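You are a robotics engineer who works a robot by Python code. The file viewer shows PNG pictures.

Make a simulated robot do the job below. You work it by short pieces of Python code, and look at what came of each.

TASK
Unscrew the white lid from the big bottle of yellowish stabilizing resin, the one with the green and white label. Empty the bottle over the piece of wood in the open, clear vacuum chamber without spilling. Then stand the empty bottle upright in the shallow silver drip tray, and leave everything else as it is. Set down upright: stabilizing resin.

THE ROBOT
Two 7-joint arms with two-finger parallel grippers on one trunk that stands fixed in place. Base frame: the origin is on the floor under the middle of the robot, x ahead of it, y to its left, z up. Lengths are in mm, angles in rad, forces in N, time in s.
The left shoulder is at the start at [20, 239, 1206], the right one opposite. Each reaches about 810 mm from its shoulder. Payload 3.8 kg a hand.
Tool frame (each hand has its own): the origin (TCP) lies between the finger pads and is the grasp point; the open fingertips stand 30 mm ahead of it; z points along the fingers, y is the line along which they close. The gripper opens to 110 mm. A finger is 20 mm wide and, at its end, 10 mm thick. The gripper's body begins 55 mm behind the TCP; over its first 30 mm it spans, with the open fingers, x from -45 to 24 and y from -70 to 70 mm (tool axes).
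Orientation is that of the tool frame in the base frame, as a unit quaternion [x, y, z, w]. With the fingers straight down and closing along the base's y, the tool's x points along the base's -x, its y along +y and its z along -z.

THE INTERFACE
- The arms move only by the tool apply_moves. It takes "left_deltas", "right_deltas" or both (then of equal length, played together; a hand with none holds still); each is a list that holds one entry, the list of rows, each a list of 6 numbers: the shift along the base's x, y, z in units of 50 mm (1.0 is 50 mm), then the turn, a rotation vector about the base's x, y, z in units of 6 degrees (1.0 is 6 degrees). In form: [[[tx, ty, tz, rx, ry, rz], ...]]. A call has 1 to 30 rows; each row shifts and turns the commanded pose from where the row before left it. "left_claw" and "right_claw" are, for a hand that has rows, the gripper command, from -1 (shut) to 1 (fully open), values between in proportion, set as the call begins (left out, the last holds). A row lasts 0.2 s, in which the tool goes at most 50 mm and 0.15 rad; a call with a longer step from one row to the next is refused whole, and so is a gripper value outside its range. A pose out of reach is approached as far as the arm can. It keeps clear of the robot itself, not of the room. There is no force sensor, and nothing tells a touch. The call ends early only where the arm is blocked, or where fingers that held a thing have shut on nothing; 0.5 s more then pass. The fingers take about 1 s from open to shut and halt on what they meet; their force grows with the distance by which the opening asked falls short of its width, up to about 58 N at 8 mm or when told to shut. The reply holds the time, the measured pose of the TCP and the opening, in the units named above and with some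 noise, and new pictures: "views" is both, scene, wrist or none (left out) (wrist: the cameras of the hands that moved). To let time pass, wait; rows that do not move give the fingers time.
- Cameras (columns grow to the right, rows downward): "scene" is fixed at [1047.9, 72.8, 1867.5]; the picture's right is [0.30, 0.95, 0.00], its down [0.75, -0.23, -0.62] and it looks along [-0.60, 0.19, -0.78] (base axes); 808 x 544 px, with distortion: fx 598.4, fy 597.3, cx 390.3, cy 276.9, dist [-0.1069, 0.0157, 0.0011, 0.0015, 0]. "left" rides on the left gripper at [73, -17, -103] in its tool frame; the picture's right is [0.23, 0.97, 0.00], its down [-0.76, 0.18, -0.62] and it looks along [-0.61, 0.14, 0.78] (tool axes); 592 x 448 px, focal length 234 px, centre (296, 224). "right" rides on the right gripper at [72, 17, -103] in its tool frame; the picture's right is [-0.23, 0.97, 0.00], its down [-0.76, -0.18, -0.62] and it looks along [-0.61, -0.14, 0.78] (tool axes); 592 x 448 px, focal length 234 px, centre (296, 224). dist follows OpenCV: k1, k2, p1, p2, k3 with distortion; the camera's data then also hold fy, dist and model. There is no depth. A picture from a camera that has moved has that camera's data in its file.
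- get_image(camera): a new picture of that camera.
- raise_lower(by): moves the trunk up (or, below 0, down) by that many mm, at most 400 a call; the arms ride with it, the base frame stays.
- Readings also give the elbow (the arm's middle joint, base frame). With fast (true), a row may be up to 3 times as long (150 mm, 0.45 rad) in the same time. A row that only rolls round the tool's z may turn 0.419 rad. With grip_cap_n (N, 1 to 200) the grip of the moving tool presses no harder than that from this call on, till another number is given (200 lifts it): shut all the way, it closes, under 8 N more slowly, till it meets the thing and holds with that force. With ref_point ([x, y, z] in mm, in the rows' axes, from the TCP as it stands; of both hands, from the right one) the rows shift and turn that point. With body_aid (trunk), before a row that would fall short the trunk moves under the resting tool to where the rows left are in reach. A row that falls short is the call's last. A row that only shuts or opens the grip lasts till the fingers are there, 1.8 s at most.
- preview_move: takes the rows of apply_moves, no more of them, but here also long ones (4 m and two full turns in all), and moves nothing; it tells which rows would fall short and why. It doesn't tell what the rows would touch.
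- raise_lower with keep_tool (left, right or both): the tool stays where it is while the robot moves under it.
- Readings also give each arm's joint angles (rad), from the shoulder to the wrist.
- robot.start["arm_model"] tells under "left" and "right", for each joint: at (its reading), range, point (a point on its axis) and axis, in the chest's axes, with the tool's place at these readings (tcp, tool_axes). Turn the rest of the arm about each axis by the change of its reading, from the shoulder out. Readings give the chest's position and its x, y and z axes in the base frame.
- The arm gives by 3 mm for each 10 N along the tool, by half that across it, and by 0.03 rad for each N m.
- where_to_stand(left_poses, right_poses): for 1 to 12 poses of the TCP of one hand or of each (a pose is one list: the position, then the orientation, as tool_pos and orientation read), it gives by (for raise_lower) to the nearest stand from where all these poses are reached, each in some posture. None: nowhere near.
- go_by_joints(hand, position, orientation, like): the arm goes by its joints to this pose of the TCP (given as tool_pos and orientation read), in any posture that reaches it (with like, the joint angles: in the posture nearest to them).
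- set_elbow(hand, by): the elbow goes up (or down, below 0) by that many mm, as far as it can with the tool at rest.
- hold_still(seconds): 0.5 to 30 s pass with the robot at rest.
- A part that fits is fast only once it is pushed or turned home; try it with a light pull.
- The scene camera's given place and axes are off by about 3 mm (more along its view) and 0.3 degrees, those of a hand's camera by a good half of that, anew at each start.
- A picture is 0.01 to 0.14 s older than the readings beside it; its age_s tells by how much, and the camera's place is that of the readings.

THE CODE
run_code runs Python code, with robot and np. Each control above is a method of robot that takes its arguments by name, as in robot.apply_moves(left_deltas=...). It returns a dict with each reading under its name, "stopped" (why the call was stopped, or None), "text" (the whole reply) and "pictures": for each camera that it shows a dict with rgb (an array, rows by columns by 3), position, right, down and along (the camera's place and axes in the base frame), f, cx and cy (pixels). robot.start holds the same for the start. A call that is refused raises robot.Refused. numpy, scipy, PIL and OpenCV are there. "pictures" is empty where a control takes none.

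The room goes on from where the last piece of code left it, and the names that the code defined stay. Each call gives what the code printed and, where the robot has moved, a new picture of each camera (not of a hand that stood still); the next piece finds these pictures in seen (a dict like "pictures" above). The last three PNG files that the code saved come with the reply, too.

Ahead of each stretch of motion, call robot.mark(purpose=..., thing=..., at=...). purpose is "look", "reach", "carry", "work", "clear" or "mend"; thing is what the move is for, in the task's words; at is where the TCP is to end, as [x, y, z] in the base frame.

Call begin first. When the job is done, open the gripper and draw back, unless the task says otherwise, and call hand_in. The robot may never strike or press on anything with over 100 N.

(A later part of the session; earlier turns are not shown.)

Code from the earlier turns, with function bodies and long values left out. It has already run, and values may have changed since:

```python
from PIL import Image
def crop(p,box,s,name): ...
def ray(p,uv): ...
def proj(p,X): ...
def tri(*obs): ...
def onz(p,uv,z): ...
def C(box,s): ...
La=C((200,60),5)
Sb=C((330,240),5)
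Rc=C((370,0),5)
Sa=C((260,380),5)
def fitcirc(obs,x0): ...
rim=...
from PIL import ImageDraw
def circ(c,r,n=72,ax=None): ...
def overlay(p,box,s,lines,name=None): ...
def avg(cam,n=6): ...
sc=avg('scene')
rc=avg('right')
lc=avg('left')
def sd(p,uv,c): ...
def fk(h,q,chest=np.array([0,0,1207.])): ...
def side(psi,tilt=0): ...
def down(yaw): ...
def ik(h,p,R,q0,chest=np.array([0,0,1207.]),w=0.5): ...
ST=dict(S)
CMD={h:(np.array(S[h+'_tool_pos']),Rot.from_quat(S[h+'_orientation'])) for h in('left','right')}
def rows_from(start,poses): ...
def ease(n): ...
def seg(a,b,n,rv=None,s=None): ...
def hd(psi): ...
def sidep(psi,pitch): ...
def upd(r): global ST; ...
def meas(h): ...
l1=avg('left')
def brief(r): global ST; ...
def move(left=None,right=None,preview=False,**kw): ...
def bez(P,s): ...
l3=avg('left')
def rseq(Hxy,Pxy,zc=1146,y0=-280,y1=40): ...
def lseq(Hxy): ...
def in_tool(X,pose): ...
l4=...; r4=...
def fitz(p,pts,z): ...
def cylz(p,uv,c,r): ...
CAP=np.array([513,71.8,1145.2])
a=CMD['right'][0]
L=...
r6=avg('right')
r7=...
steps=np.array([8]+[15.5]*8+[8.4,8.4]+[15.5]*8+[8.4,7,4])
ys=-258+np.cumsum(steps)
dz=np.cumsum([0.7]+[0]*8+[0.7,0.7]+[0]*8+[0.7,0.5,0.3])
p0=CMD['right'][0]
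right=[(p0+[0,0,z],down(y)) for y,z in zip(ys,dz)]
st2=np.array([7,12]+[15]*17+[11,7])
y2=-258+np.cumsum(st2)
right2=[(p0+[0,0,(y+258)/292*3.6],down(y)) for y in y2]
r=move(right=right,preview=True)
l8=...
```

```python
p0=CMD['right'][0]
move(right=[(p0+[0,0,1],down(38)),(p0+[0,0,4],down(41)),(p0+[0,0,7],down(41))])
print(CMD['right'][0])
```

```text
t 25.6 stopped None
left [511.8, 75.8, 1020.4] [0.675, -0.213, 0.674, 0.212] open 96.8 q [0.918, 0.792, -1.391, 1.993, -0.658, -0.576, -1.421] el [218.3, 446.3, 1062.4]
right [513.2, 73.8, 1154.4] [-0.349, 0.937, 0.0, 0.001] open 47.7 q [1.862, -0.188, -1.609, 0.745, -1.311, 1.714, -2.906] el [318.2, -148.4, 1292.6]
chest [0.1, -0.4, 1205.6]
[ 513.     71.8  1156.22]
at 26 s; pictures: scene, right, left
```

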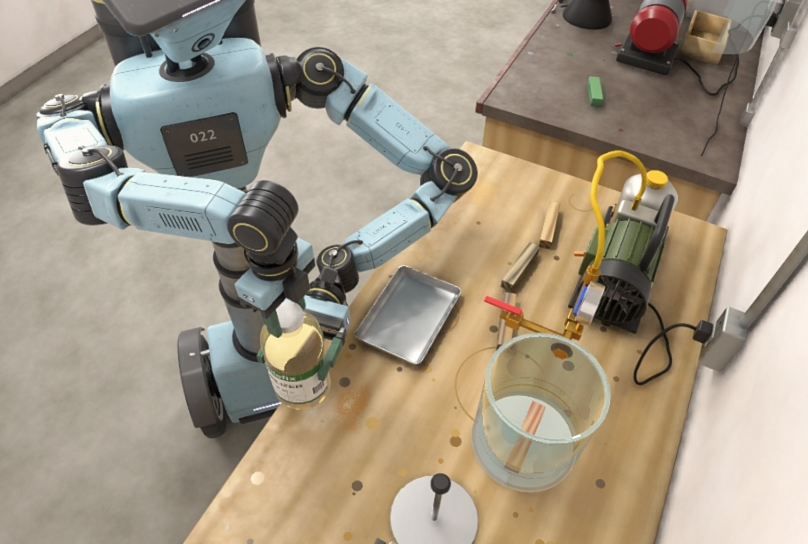

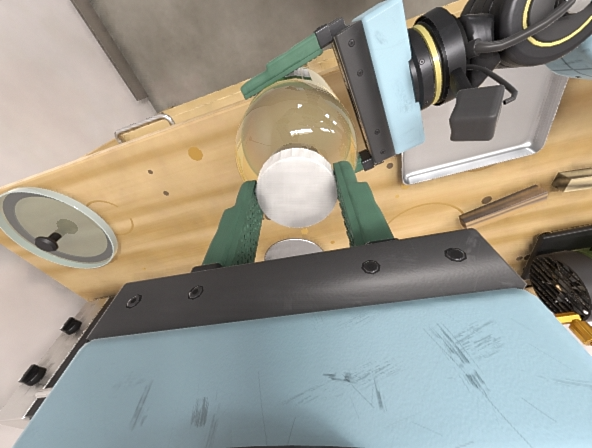

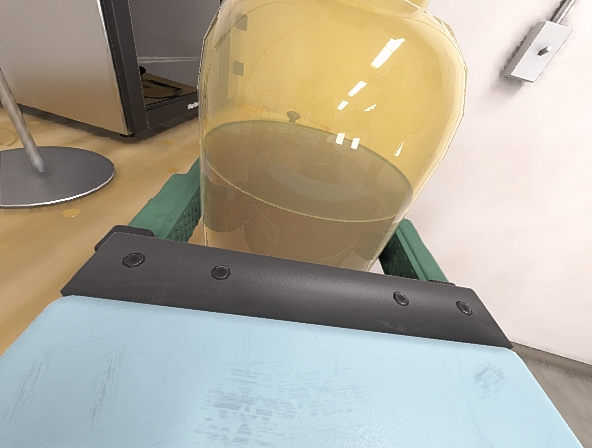

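```python
l9=avg('left');s9=avg('scene');r9=avg('right')
im=Image.new('RGB',(1800,1680))
for i,p in enumerate((l3,l4,l8,l9)):
    o=overlay(p,(180,0,480,280),3,[]);d=ImageDraw.Draw(o)
    for y in (30,357,663): d.line([(0,y),(900,y)],fill='red')
    for x in (60,855): d.line([(x,0),(x,840)],fill='red')
    im.paste(o,(900*(i%2),840*(i//2)))
im.save('a.png')
overlay(s9,(220,260,360,420),7,L,'b.png')
# volume model
prof=np.array([(901,42),(908,48),(1048,48),(1062.7,45.2),(1073,39.4),(1080,30),(1082.5,20),(1099,20)])
g=np.mgrid[-48:48.1:1.5,-48:48.1:1.5,901.5:1099:1.5].reshape(3,-1).T
g=g[np.hypot(g[:,0],g[:,1])<=np.interp(g[:,2],*prof.T)];dv=1.5**3/1000
print('cap',len(g)*dv,'liq',(g[:,2]<1027).sum()*dv)
for th in list(range(50,100,5))+list(range(100,181,10)):
    t=np.radians(th);h=(g[:,2]-1099)*np.cos(t)-(g[:,0]-20)*np.sin(t);k=h<0
    print(th,round(k.sum()*dv,1),g[k,2].mean() if k.any() else None)
```

```text
cap 1266.786 liq 903.3255
50 1162.3 983.0534490568667
55 1126.2 981.1287347985831
60 1078.5 978.863099540927
65 1012.9 976.3283223762033
70 916.2 974.1154871934665
75 773.0 973.9210217225194
80 612.4 975.6345193611322
85 450.1 979.3190677235266
90 292.2 986.7265606949771
95 161.1 1003.2023255813954
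100 69.7 1033.4716569767443
110 15.8 1057.2194106342088
120 1.9 1066.609625668449
130 0.0 None
140 0.0 None
150 0.0 None
160 0.0 None
170 0.0 None
180 0.0 None
at 26 s; pictures: a.png, b.png
```

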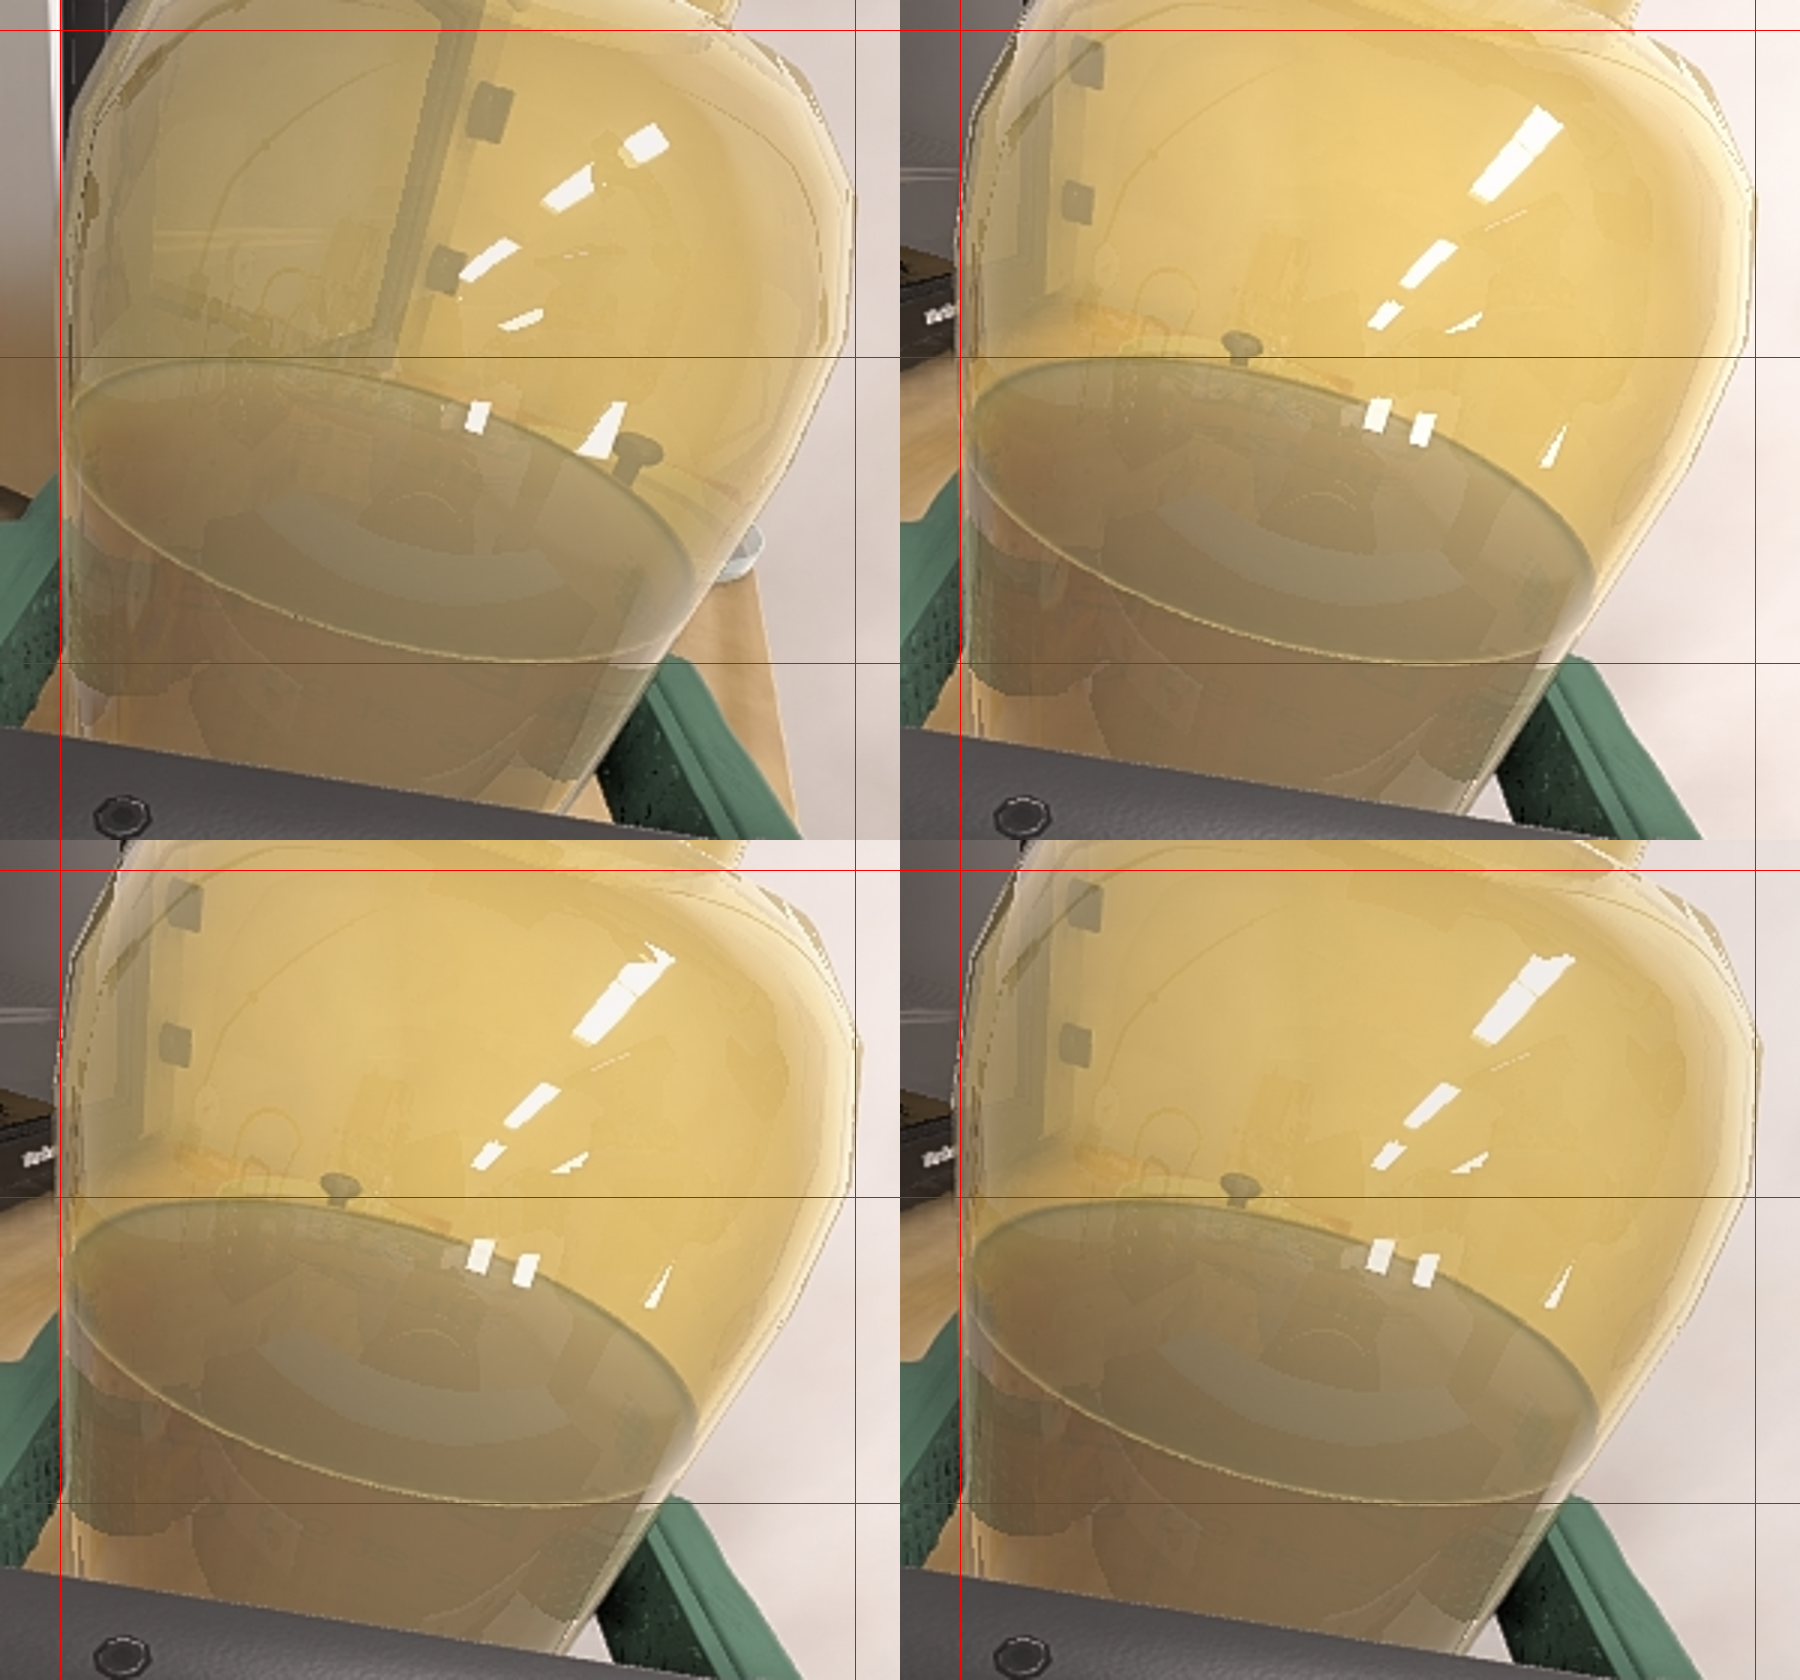

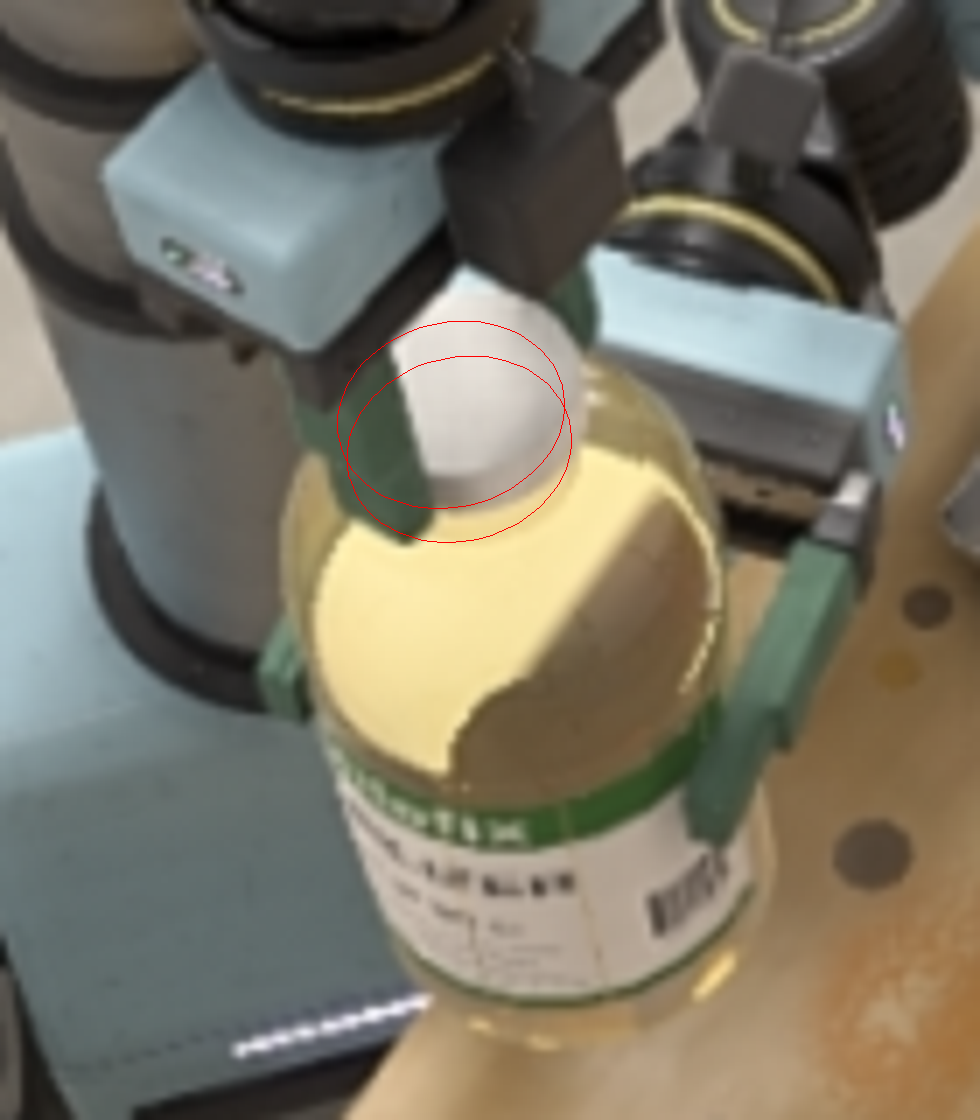

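```python
Q3=C((0,60),4)
rim2=rim+[(l1,Q3(*a)) for a in [(0,130),(150,165),(250,205),(296,260),(275,310),(150,378),(0,418)]]
print(fitcirc(rim2,[720,412,1095,91]))
print('knob',tri((sc,Sa(903,510)),(l1,Q3(722,312)),(r4,(65,232))))
# enlarge check
x,_=fitcirc(rim2,[720,412,1095,91]);CH=x[:2];RZ=x[2];RR=x[3]
overlay(s9,(440,270,660,510),5,[circ([*CH,RZ],RR),circ([*CH,900],RR),circ([*CH,930],3)],'a.png')
from scipy.spatial import cKDTree
def boxp(lo,hi,d=6):
    return np.array(np.meshgrid(*[np.linspace(a,b,max(2,int((b-a)/d)+1)) for a,b in zip(lo,hi)])).reshape(3,-1).T
def cylp(a,b,r,d=6):
    a,b=np.array(a,float),np.array(b,float)
    return np.vstack([circ(a+(b-a)*u,r,max(12,int(r)),ax=b-a) for u in np.linspace(0,1,int(np.linalg.norm(b-a)/d)+2)])
oprof=np.array([(899,44),(905,49),(1048,49),(1062.7,46.4),(1073,40.6),(1080.5,31),(1083,22),(1100,22)])
BOT=np.vstack([circ([z-995.2,0,4],np.interp(z,*oprof.T),48,ax=[1,0,0]) for z in np.arange(899,1101,4)])
HAND=np.vstack([boxp([-10,49,-55],[10,66,30]),boxp([-10,-66,-55],[10,-49,30]),boxp([-45,-70,-105],[24,70,-55]),boxp([50,-50,-145],[112,10,-85]),cylp([0,0,-105],[0,0,-235],52)])
OBS=dict(chamber=cylp([*CH,900],[*CH,RZ+1],RR+1,4),post=np.vstack([cylp([798,221,900],[798,221,1050],5),cylp([798,221,1050],[798,221,1068],14)]),
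 valve=np.vstack([cylp([542,391,1087],[586,436,1089],8),cylp([555,420,1065],[640,510,1065],15)]),gauge=cylp([637,515,1060],[637,515,1160],35))
TREE={k:cKDTree(v) for k,v in OBS.items()}
def clear(pose):
    out={}
    for n,P in(('bot',BOT),('hand',HAND)):
        W=pose[1].apply(P)+pose[0]
        for k,t in TREE.items(): out[n[0]+'-'+k]=int(t.query(W,distance_upper_bound=99)[0].clip(0,99).min())
    return out
LIP=np.array([104,-21,4.])
TH=[40,50,60,70,80,90,100,110,120,135,150,165]
LZ=[1212,1194,1177,1162,1151,1142,1135,1130,1126,1124,1124,1126]
LB=[68,50,40,38,38,38,36,32,26,18,12,8]
def pour(th,psi):
    R=side(psi,th);lip=np.array([*CH,np.interp(th,TH,LZ)])-np.interp(th,TH,LB)*hd(psi+90)
    return (lip-R.apply(LIP),R)
for psi in (0,8):
    for th in TH: print(psi,th,pour(th,psi)[0],clear(pour(th,psi)))
```

```text
(array([ 719.71,  410.72, 1096.58,   91.92]), array([-4.2, -3.1, -2.4,  0.2,  2.8,  2.9,  2.3,  0.4, -2.7, -2.5, -2.2,
       -4.5,  0.1, -0.4,  0.1, -1.7, -1.4, -1.6, -3.8, -2.3,  1.6,  6.8,
        1.6,  0.1,  0.1,  2.2,  5.5,  6.2]))
knob (array([ 797.23,  219.44, 1064.77]), [2.7, 3.3, 4.1])
0 40 [ 715.71  259.79 1145.83] {'b-chamber': 26, 'b-post': 18, 'b-valve': 99, 'b-gauge': 99, 'h-chamber': 9, 'h-post': 82, 'h-valve': 85, 'h-gauge': 99}
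0 50 [ 715.71  267.56 1143.24] {'b-chamber': 18, 'b-post': 20, 'b-valve': 99, 'b-gauge': 99, 'h-chamber': 1, 'h-post': 80, 'h-valve': 70, 'h-gauge': 96}
0 60 [ 715.71  270.16 1143.19] {'b-chamber': 14, 'b-post': 26, 'b-valve': 99, 'b-gauge': 99, 'h-chamber': 6, 'h-post': 74, 'h-valve': 57, 'h-gauge': 88}
0 70 [ 715.71  267.81 1146.16] {'b-chamber': 13, 'b-post': 36, 'b-valve': 99, 'b-gauge': 99, 'h-chamber': 18, 'h-post': 66, 'h-valve': 46, 'h-gauge': 90}
0 80 [ 715.71  266.66 1153.62] {'b-chamber': 15, 'b-post': 50, 'b-valve': 99, 'b-gauge': 99, 'h-chamber': 23, 'h-post': 59, 'h-valve': 35, 'h-gauge': 94}
0 90 [ 715.71  268.72 1163.  ] {'b-chamber': 16, 'b-post': 65, 'b-valve': 99, 'b-gauge': 99, 'h-chamber': 15, 'h-post': 58, 'h-valve': 29, 'h-gauge': 99}
0 100 [ 715.71  275.95 1173.74] {'b-chamber': 18, 'b-post': 81, 'b-valve': 99, 'b-gauge': 99, 'h-chamber': 7, 'h-post': 64, 'h-valve': 26, 'h-gauge': 92}
0 110 [ 715.71  288.18 1185.3 ] {'b-chamber': 23, 'b-post': 97, 'b-valve': 99, 'b-gauge': 99, 'h-chamber': 4, 'h-post': 76, 'h-valve': 25, 'h-gauge': 83}
0 120 [ 715.71  305.16 1196.19] {'b-chamber': 30, 'b-post': 99, 'b-valve': 99, 'b-gauge': 95, 'h-chamber': 2, 'h-post': 92, 'h-valve': 23, 'h-gauge': 73}
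0 135 [ 715.71  334.03 1212.39] {'b-chamber': 46, 'b-post': 99, 'b-valve': 99, 'b-gauge': 82, 'h-chamber': 2, 'h-post': 99, 'h-valve': 22, 'h-gauge': 60}
0 150 [ 715.71  364.91 1224.57] {'b-chamber': 60, 'b-post': 99, 'b-valve': 99, 'b-gauge': 67, 'h-chamber': 5, 'h-post': 99, 'h-valve': 22, 'h-gauge': 50}
0 165 [ 715.71  396.09 1231.89] {'b-chamber': 71, 'b-post': 99, 'b-valve': 99, 'b-gauge': 53, 'h-chamber': 13, 'h-post': 99, 'h-valve': 24, 'h-gauge': 45}
8 40 [ 736.75  260.7  1145.83] {'b-chamber': 26, 'b-post': 1, 'b-valve': 99, 'b-gauge': 99, 'h-chamber': 10, 'h-post': 79, 'h-valve': 99, 'h-gauge': 99}
8 50 [ 735.67  268.39 1143.24] {'b-chamber': 18, 'b-post': 1, 'b-valve': 99, 'b-gauge': 99, 'h-chamber': 1, 'h-post': 76, 'h-valve': 85, 'h-gauge': 99}
8 60 [ 735.31  270.97 1143.19] {'b-chamber': 14, 'b-post': 3, 'b-valve': 99, 'b-gauge': 99, 'h-chamber': 6, 'h-post': 70, 'h-valve': 69, 'h-gauge': 99}
8 70 [ 735.64  268.65 1146.16] {'b-chamber': 13, 'b-post': 16, 'b-valve': 99, 'b-gauge': 99, 'h-chamber': 18, 'h-post': 60, 'h-valve': 55, 'h-gauge': 99}
8 80 [ 735.8   267.5  1153.62] {'b-chamber': 15, 'b-post': 34, 'b-valve': 99, 'b-gauge': 99, 'h-chamber': 23, 'h-post': 51, 'h-valve': 47, 'h-gauge': 99}
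8 90 [ 735.51  269.55 1163.  ] {'b-chamber': 16, 'b-post': 53, 'b-valve': 99, 'b-gauge': 99, 'h-chamber': 15, 'h-post': 48, 'h-valve': 45, 'h-gauge': 99}
8 100 [ 734.5   276.7  1173.74] {'b-chamber': 18, 'b-post': 71, 'b-valve': 99, 'b-gauge': 99, 'h-chamber': 7, 'h-post': 55, 'h-valve': 43, 'h-gauge': 99}
8 110 [ 732.8   288.81 1185.3 ] {'b-chamber': 23, 'b-post': 90, 'b-valve': 99, 'b-gauge': 99, 'h-chamber': 4, 'h-post': 69, 'h-valve': 43, 'h-gauge': 95}
8 120 [ 730.44  305.63 1196.19] {'b-chamber': 30, 'b-post': 99, 'b-valve': 99, 'b-gauge': 98, 'h-chamber': 2, 'h-post': 87, 'h-valve': 40, 'h-gauge': 85}
8 135 [ 726.42  334.22 1212.39] {'b-chamber': 46, 'b-post': 99, 'b-valve': 99, 'b-gauge': 83, 'h-chamber': 2, 'h-post': 99, 'h-valve': 36, 'h-gauge': 72}
8 150 [ 722.12  364.8  1224.57] {'b-chamber': 61, 'b-post': 99, 'b-valve': 99, 'b-gauge': 69, 'h-chamber': 5, 'h-post': 99, 'h-valve': 33, 'h-gauge': 63}
8 165 [ 717.78  395.68 1231.89] {'b-chamber': 71, 'b-post': 99, 'b-valve': 99, 'b-gauge': 53, 'h-chamber': 13, 'h-post': 99, 'h-valve': 29, 'h-gauge': 58}
at 26 s; pictures: a.png
```

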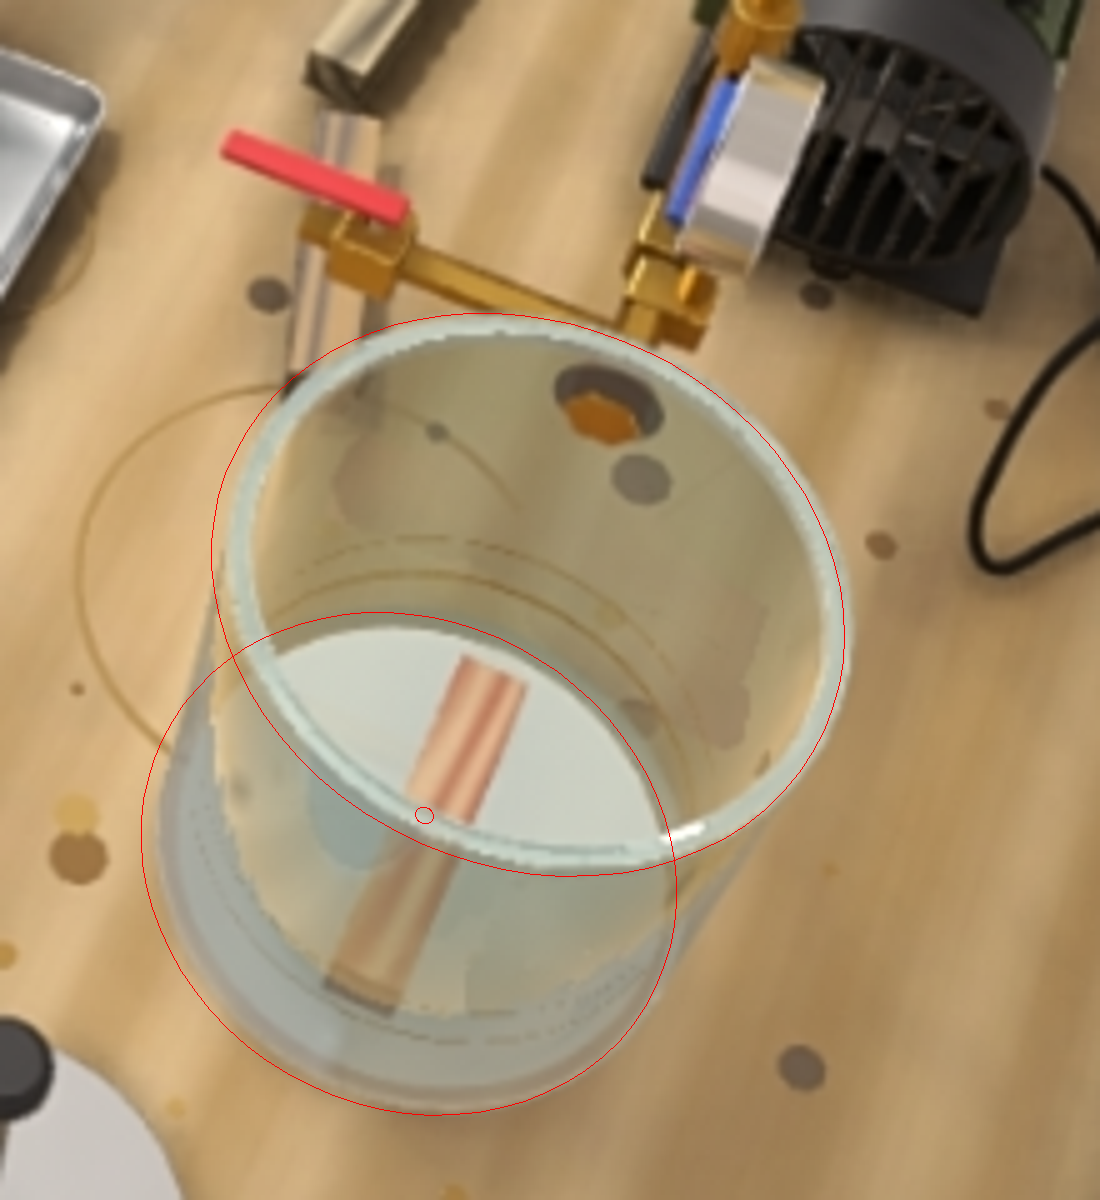

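```python
m=meas('left')
cr,cd,ca=np.array([0.23,0.97,0]),np.array([-0.76,0.18,-0.62]),np.array([-0.61,0.14,0.78]);cp=np.array([73,-17,-103.])
def boxedges(lo,hi):
    E=[]
    import itertools
    V=list(itertools.product(*zip(lo,hi)))
    for a,b in itertools.combinations(V,2):
        if sum(x!=y for x,y in zip(a,b))==1:E.append(np.array([a,b],float))
    return E
M=np.array([cr,cd,ca])
E=[m[1].apply(e@M+cp)+m[0] for e in boxedges([-22,-22,-28],[22,22,0])]+[m[1].apply(e)+m[0] for e in boxedges([-45,-70,-105],[24,70,-55])]
overlay(r9,(300,0,592,200),4,E,'a.png');overlay(s9,(280,230,390,400),7,E,'b.png')
HAND=np.vstack([boxp([-10,49,-55],[10,66,30]),boxp([-10,-66,-55],[10,-49,30]),boxp([-45,-70,-105],[24,70,-55]),boxp([-23,-23,-30],[23,23,1])@M+cp,cylp([0,0,-105],[0,0,-235],52)])
CH=np.array([719.,411.])
TH=[0,20,30,40,50,60,70,80,90,100,110,120,135,150,165]
LZ=[1290,1265,1249,1231,1211,1188,1167,1155,1146,1139,1134,1131,1129,1127,1126]
LB=[150,108,88,70,54,43,38,37,36,34,31,26,18,12,8]
for th in TH: print(th,pour(th,0)[0],clear(pour(th,0)))
```

```text
0 [ 715.  240. 1186.] {'b-chamber': 28, 'b-post': 32, 'b-valve': 99, 'b-gauge': 99, 'h-chamber': 49, 'h-post': 99, 'h-valve': 99, 'h-gauge': 99}
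20 [ 715.    247.7  1174.45] {'b-chamber': 43, 'b-post': 25, 'b-valve': 99, 'b-gauge': 99, 'h-chamber': 36, 'h-post': 99, 'h-valve': 99, 'h-gauge': 99}
30 [ 715.    252.81 1169.43] {'b-chamber': 43, 'b-post': 24, 'b-valve': 99, 'b-gauge': 99, 'h-chamber': 32, 'h-post': 99, 'h-valve': 99, 'h-gauge': 99}
40 [ 715.    258.06 1164.83] {'b-chamber': 40, 'b-post': 26, 'b-valve': 99, 'b-gauge': 99, 'h-chamber': 23, 'h-post': 92, 'h-valve': 95, 'h-gauge': 99}
50 [ 715.    263.83 1160.24] {'b-chamber': 33, 'b-post': 29, 'b-valve': 99, 'b-gauge': 99, 'h-chamber': 16, 'h-post': 86, 'h-valve': 88, 'h-gauge': 99}
60 [ 715.    267.43 1154.19] {'b-chamber': 25, 'b-post': 33, 'b-valve': 99, 'b-gauge': 99, 'h-chamber': 9, 'h-post': 77, 'h-valve': 79, 'h-gauge': 99}
70 [ 715.    268.09 1151.16] {'b-chamber': 18, 'b-post': 40, 'b-valve': 99, 'b-gauge': 99, 'h-chamber': 17, 'h-post': 68, 'h-valve': 65, 'h-gauge': 99}
80 [ 715.    267.93 1157.62] {'b-chamber': 18, 'b-post': 54, 'b-valve': 99, 'b-gauge': 99, 'h-chamber': 28, 'h-post': 62, 'h-valve': 58, 'h-gauge': 99}
90 [ 715.  271. 1167.] {'b-chamber': 20, 'b-post': 69, 'b-valve': 99, 'b-gauge': 99, 'h-chamber': 30, 'h-post': 62, 'h-valve': 55, 'h-gauge': 99}
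100 [ 715.    278.23 1177.74] {'b-chamber': 23, 'b-post': 85, 'b-valve': 99, 'b-gauge': 99, 'h-chamber': 27, 'h-post': 68, 'h-valve': 54, 'h-gauge': 94}
110 [ 715.    289.45 1189.3 ] {'b-chamber': 28, 'b-post': 99, 'b-valve': 99, 'b-gauge': 99, 'h-chamber': 27, 'h-post': 80, 'h-valve': 53, 'h-gauge': 89}
120 [ 715.    305.43 1201.19] {'b-chamber': 35, 'b-post': 99, 'b-valve': 99, 'b-gauge': 95, 'h-chamber': 27, 'h-post': 96, 'h-valve': 50, 'h-gauge': 82}
135 [ 715.    334.31 1217.39] {'b-chamber': 50, 'b-post': 99, 'b-valve': 99, 'b-gauge': 82, 'h-chamber': 29, 'h-post': 99, 'h-valve': 45, 'h-gauge': 72}
150 [ 715.    365.19 1227.57] {'b-chamber': 63, 'b-post': 99, 'b-valve': 99, 'b-gauge': 68, 'h-chamber': 31, 'h-post': 99, 'h-valve': 37, 'h-gauge': 65}
165 [ 715.    396.37 1231.89] {'b-chamber': 71, 'b-post': 99, 'b-valve': 99, 'b-gauge': 52, 'h-chamber': 32, 'h-post': 99, 'h-valve': 30, 'h-gauge': 58}
at 26 s; pictures: a.png, b.png
```

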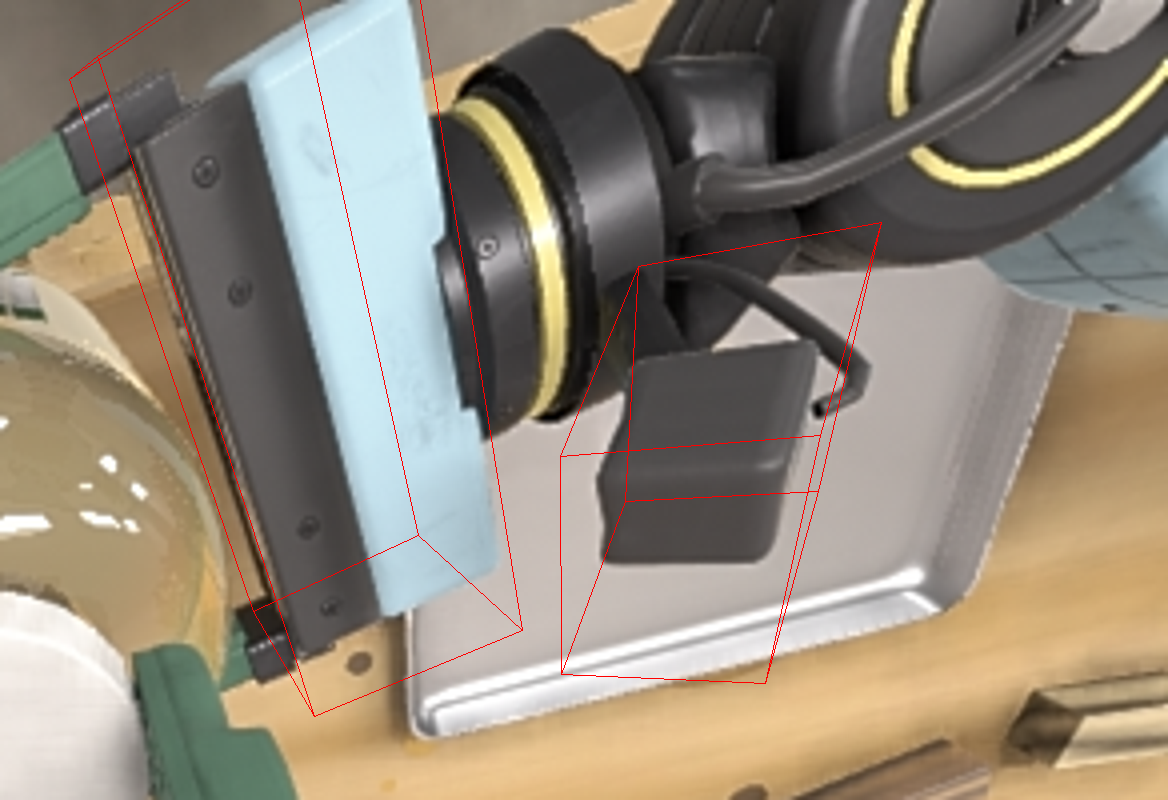

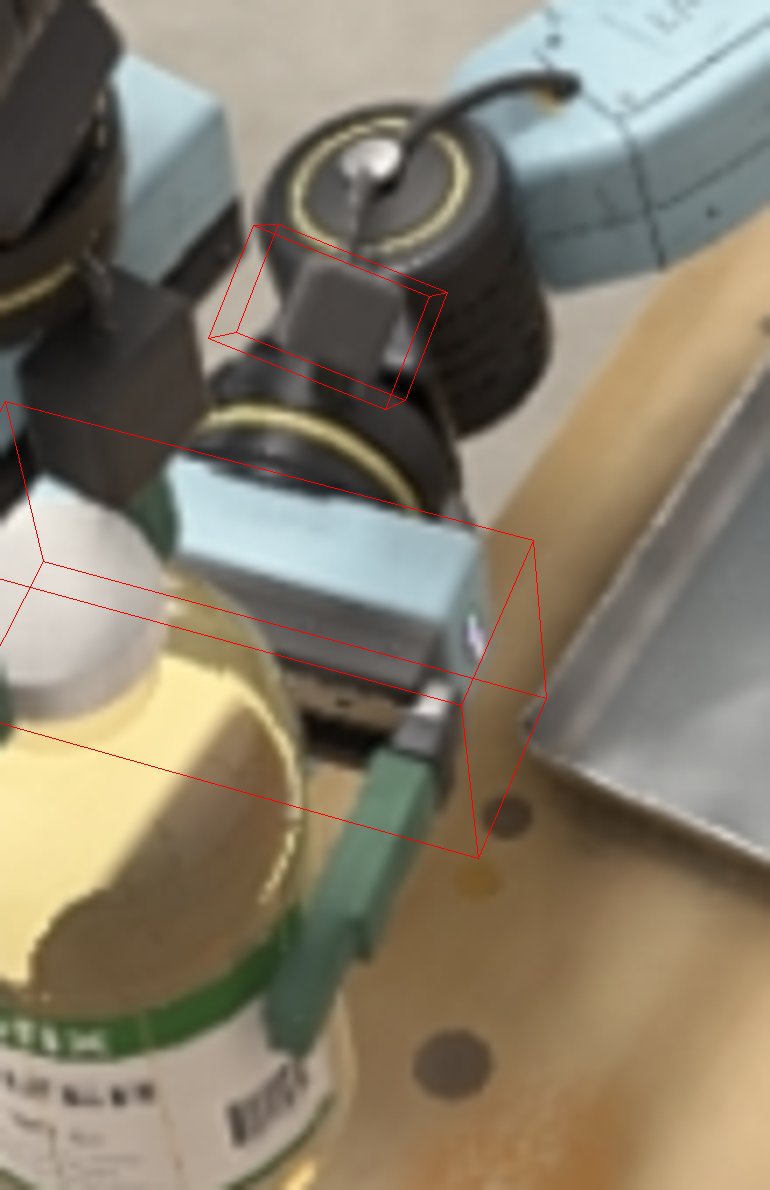

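```python
LZ=[1290,1267,1252,1235,1215,1194,1171,1156,1146,1139,1133,1128,1125,1124,1124]
def mj(u): u=np.clip(u,0,1);return 10*u**3-15*u**4+6*u**5
def ss(u): u=np.clip(u,0,1);return 3*u*u-2*u**3
n=26
a=CMD['left'][0];e=pour(30,0)[0]
left=[]
for i in range(1,n+1):
    u=ss((i-2)/22)
    p=bez([a,a+[110,75,10],e+[-45,-75,5],e],[u])[0]
    left.append((p,side(-35*(1-u),30*ss((i-13)/13))))
a=CMD['right'][0];LID=np.array([527,92,930.5])
right=[]
for i in range(1,n+1):
    up=24*ss(i/4);u=ss((i-8)/18)
    p=(a+[0,0,up])*(1-u)+LID*u
    right.append((p,down(41-26*ss((i-2)/20))))
for i,(l,r_) in enumerate(zip(left,right)):
    W=l[1].apply(np.vstack([BOT,HAND]))+l[0];V=r_[1].apply(np.vstack([HAND*[1,-1,1],cylp([0,0,17],[0,0,31],25)]))+r_[0]
    print(i+1,l[0],r_[0],int(cKDTree(W).query(V)[0].min()),min(clear(l).values()))
r=move(left=left+[pour(t,0) for t in (60,90,120,155)],right=right+[right[-1]]*4,preview=True)
```

```text
1 [ 510.13   75.01 1020.  ] [ 513.     71.8  1159.97] 5 99
2 [ 510.13   75.01 1020.  ] [ 513.     71.8  1168.22] 13 99
3 [ 512.11   76.35 1020.2 ] [ 513.     71.8  1176.47] 21 99
4 [ 517.72   80.17 1020.92] [ 513.     71.8  1180.22] 24 99
5 [ 526.41   86.07 1022.54] [ 513.     71.8  1180.22] 22 99
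6 [ 537.56   93.6  1025.55] [ 513.     71.8  1180.22] 19 99
7 [ 550.53  102.36 1030.41] [ 513.     71.8  1180.22] 15 99
8 [ 564.7   111.94 1037.46] [ 513.     71.8  1180.22] 21 99
9 [ 579.53  122.03 1046.82] [ 513.12   71.98 1177.99] 30 99
10 [ 594.51  132.4  1058.39] [ 513.48   72.49 1171.66] 34 99
11 [ 609.27  142.88 1071.81] [ 514.04   73.3  1161.72] 27 99
12 [ 623.48  153.4  1086.54] [ 514.77   74.35 1148.71] 8 99
13 [ 636.94  163.91 1101.84] [ 515.64   75.61 1133.12] 13 99
14 [ 649.5   174.43 1116.94] [ 516.63   77.04 1115.48] 18 88
15 [ 661.07  184.94 1131.05] [ 517.71   78.59 1096.29] 2 76
16 [ 671.61  195.42 1143.51] [ 518.84   80.22 1076.08] 6 64
17 [ 681.1   205.79 1153.81] [ 520.     81.9  1055.36] 11 54
18 [ 689.53  215.88 1161.69] [ 521.16   83.58 1034.64] 19 45
19 [ 696.87  225.46 1167.16] [ 522.29   85.21 1014.43] 34 38
20 [ 703.09  234.22 1170.46] [523.37  86.76 995.24] 49 33
21 [ 708.11  241.75 1172.06] [524.36  88.19 977.6 ] 55 30
22 [ 711.85  247.65 1172.54] [525.23  89.45 962.01] 56 27
23 [ 714.19  251.47 1172.51] [525.96  90.5  949.  ] 57 26
24 [ 715.    252.81 1172.43] [526.52  91.31 939.06] 57 25
25 [ 715.    252.81 1172.43] [526.88  91.82 932.73] 57 26
26 [ 715.    252.81 1172.43] [527.   92.  930.5] 57 26
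every row is in reach
at 26 s; pictures: scene
```

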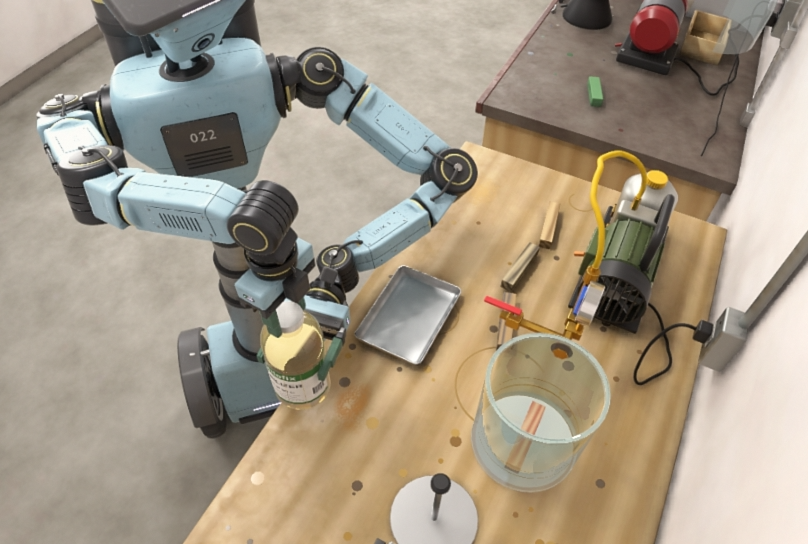

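```python
a=CMD['right'][0];LID=np.array([537,82,930.5])
right=[]
for i in range(1,n+1):
    up=24*ss(i/4);u=ss((i-2)/24)
    p=bez([a+[0,0,up],a+[-5,-95,up+10],LID+[-10,-60,190],LID+[0,0,70],LID],[u])[0]
    right.append((p,down(41-19*ss((i-1)/9))))
gaps=[]
for i,(l,r_) in enumerate(zip(left,right)):
    W=l[1].apply(np.vstack([BOT,HAND]))+l[0];V=r_[1].apply(np.vstack([HAND*[1,-1,1],cylp([0,0,17],[0,0,31],25)]))+r_[0]
    gaps.append(int(cKDTree(W).query(V)[0].min()))
print(gaps)
r=move(left=left,right=right,preview=True)
if 'would fall short' not in r['text'] and min(gaps[2:])>=18:
    robot.mark(purpose='carry',thing='white lid to the bench, open bottle toward the vacuum chamber',at=LID.tolist())
    move(left=left,right=right)
    r10=avg('right');s10=avg('scene');l10=avg('left')
    im=Image.new('RGB',(1400,700));im.paste(overlay(r9,(225,110,365,250),5,[]),(0,0));im.paste(overlay(r10,(225,110,365,250),5,[]),(700,0));im.save('a.png')
```

```text
[5, 13, 21, 25, 23, 20, 30, 42, 50, 49, 33, 33, 38, 21, 18, 17, 21, 29, 48, 51, 55, 59, 61, 62, 62, 62]
every row is in reach
at 26 s; pictures: scene
```

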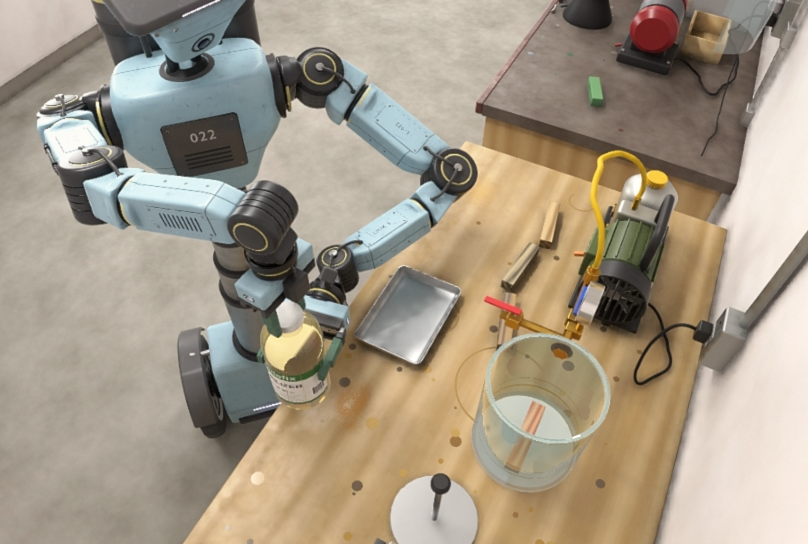

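```python
right=[]
for i in range(1,n+1):
    up=26*ss(i/4);u=ss((i-2)/24)
    p=bez([a+[0,0,up],a+[-5,-95,up+15],LID+[-10,-110,190],LID+[0,-5,70],LID],[u])[0]
    right.append((p,down(41-21*ss((i-1)/9))))
gaps=[]
for i,(l,r_) in enumerate(zip(left,right)):
    W=l[1].apply(np.vstack([BOT,HAND]))+l[0];V=r_[1].apply(np.vstack([HAND*[1,-1,1],cylp([0,0,17],[0,0,31],25)]))+r_[0]
    gaps.append(int(cKDTree(W).query(V)[0].min()))
print(gaps)
r=move(left=left,right=right,preview=True)
if 'would fall short' not in r['text'] and min(gaps[2:])>=20:
    robot.mark(purpose='carry',thing='white lid to the bench, open bottle toward the vacuum chamber',at=LID.tolist())
    move(left=left,right=right)
    r10=avg('right');s10=avg('scene');l10=avg('left')
    im=Image.new('RGB',(1400,700));im.paste(overlay(r9,(225,110,365,250),5,[]),(0,0));im.paste(overlay(r10,(225,110,365,250),5,[]),(700,0));im.save('a.png')
```

```text
[6, 14, 23, 27, 26, 24, 34, 47, 53, 55, 45, 47, 55, 39, 37, 33, 30, 33, 51, 57, 59, 61, 62, 62, 62, 62]
every row is in reach
t 31.9 stopped None
left [714.5, 252.4, 1172.2] [0.683, 0.183, 0.683, 0.182] open 96.8 q [1.265, 0.679, -1.189, 1.442, -0.086, -0.71, -1.281] el [278.2, 421.3, 1137.2]
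right [537.7, 81.8, 930.9] [-0.175, 0.985, 0.001, 0.0] open 47.7 q [1.47, -0.314, -1.801, 0.51, -1.443, 1.389, -2.67] el [314.0, -112.9, 1171.6]
chest [1.1, -0.3, 1207.8]
at 32 s; pictures: scene, right, left, a.png
```

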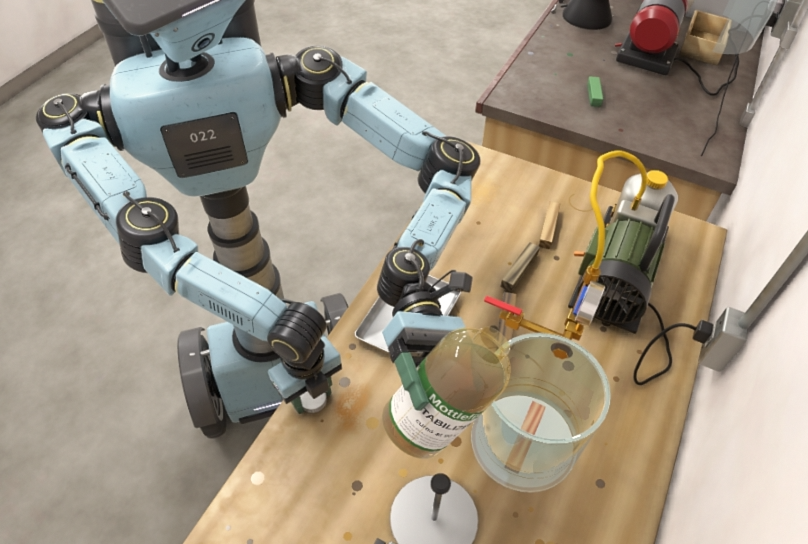

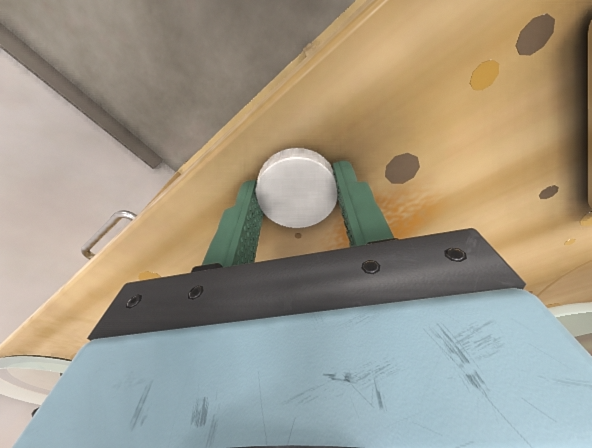

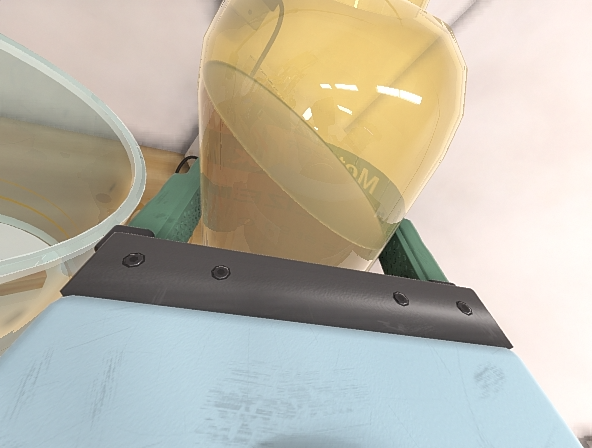

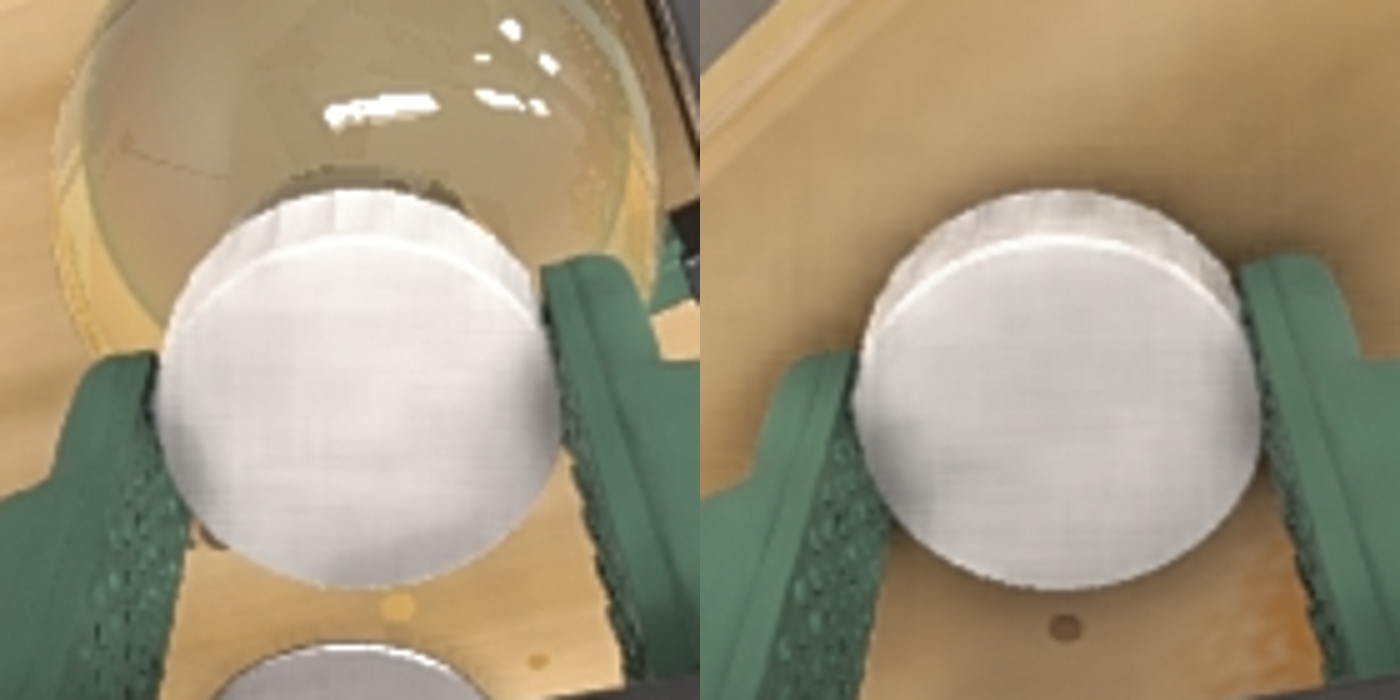

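```python
X,err=tri((r10,(402.5,168.3)),(sc,Sb(74,710)),(lc,La(60,466)),(r9,(394,168)));print(X,err)
X,err=tri((r10,(402.5,168.3)),(sc,Sb(74,710)),(lc,La(60,466)),(rc,Rc(42,532)));print(X,err)
m=meas('left')
def botlines(m):
    ax=m[1].apply([1,0,0]);return [circ(m[0]+m[1].apply([x,0,3]),r,ax=ax) for x,r in[(104,21),(53,49),(-92,49)]]
overlay(l10,(0,0,300,360),3,[circ([*CH,1095],91),circ([*CH,1095],85)],'a.png')
overlay(s10,(370,290,630,510),5,botlines(m),'b.png')
if abs(X[2]-900)<2.5:
    robot.mark(purpose='clear',thing='white lid',at=[420,-130,1060])
    move(right=[CMD['right']],right_claw=0.45)
    a=CMD['right'][0];s=ease(10)
    right=[(p,down(20-25*ss((u-0.2)/0.8))) for p,u in zip(bez([a,a+[0,0,110],[470,-50,1060],[420,-130,1060]],s),s)]
    r=move(right=right,preview=True)
    if 'would fall short' not in r['text']: move(right=right,right_claw=1)
```

```text
[513.11 165.1  935.56] [33.8, 28.1, 11.9, 61.8]
[518.83 148.87 898.05] [1.5, 1.6, 1.6, 0.6]
t 32.6 stopped None
left [714.4, 252.6, 1172.2] [0.683, 0.183, 0.683, 0.182] open 96.8 q [1.265, 0.679, -1.189, 1.442, -0.086, -0.71, -1.281] el [278.2, 421.3, 1137.2]
right [537.1, 85.7, 930.5] [-0.176, 0.984, 0.001, 0.0] open 79.5 q [1.47, -0.318, -1.801, 0.508, -1.442, 1.389, -2.67] el [315.1, -113.4, 1170.8]
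chest [0.9, -0.1, 1207.9]
every row is in reach
t 35.1 stopped None
left [714.7, 252.5, 1172.0] [0.684, 0.182, 0.683, 0.183] open 96.8 q [1.269, 0.681, -1.189, 1.442, -0.08, -0.712, -1.285] el [279.6, 420.3, 1134.4]
right [418.5, -129.6, 1058.9] [0.043, 0.999, 0.001, 0.003] open 109.9 q [1.869, 0.607, -1.805, 1.88, -1.36, 1.44, -1.824] el [291.9, -398.9, 1280.0]
chest [1.5, 0.5, 1204.1]
at 35 s; pictures: scene, right, a.png, b.png
```

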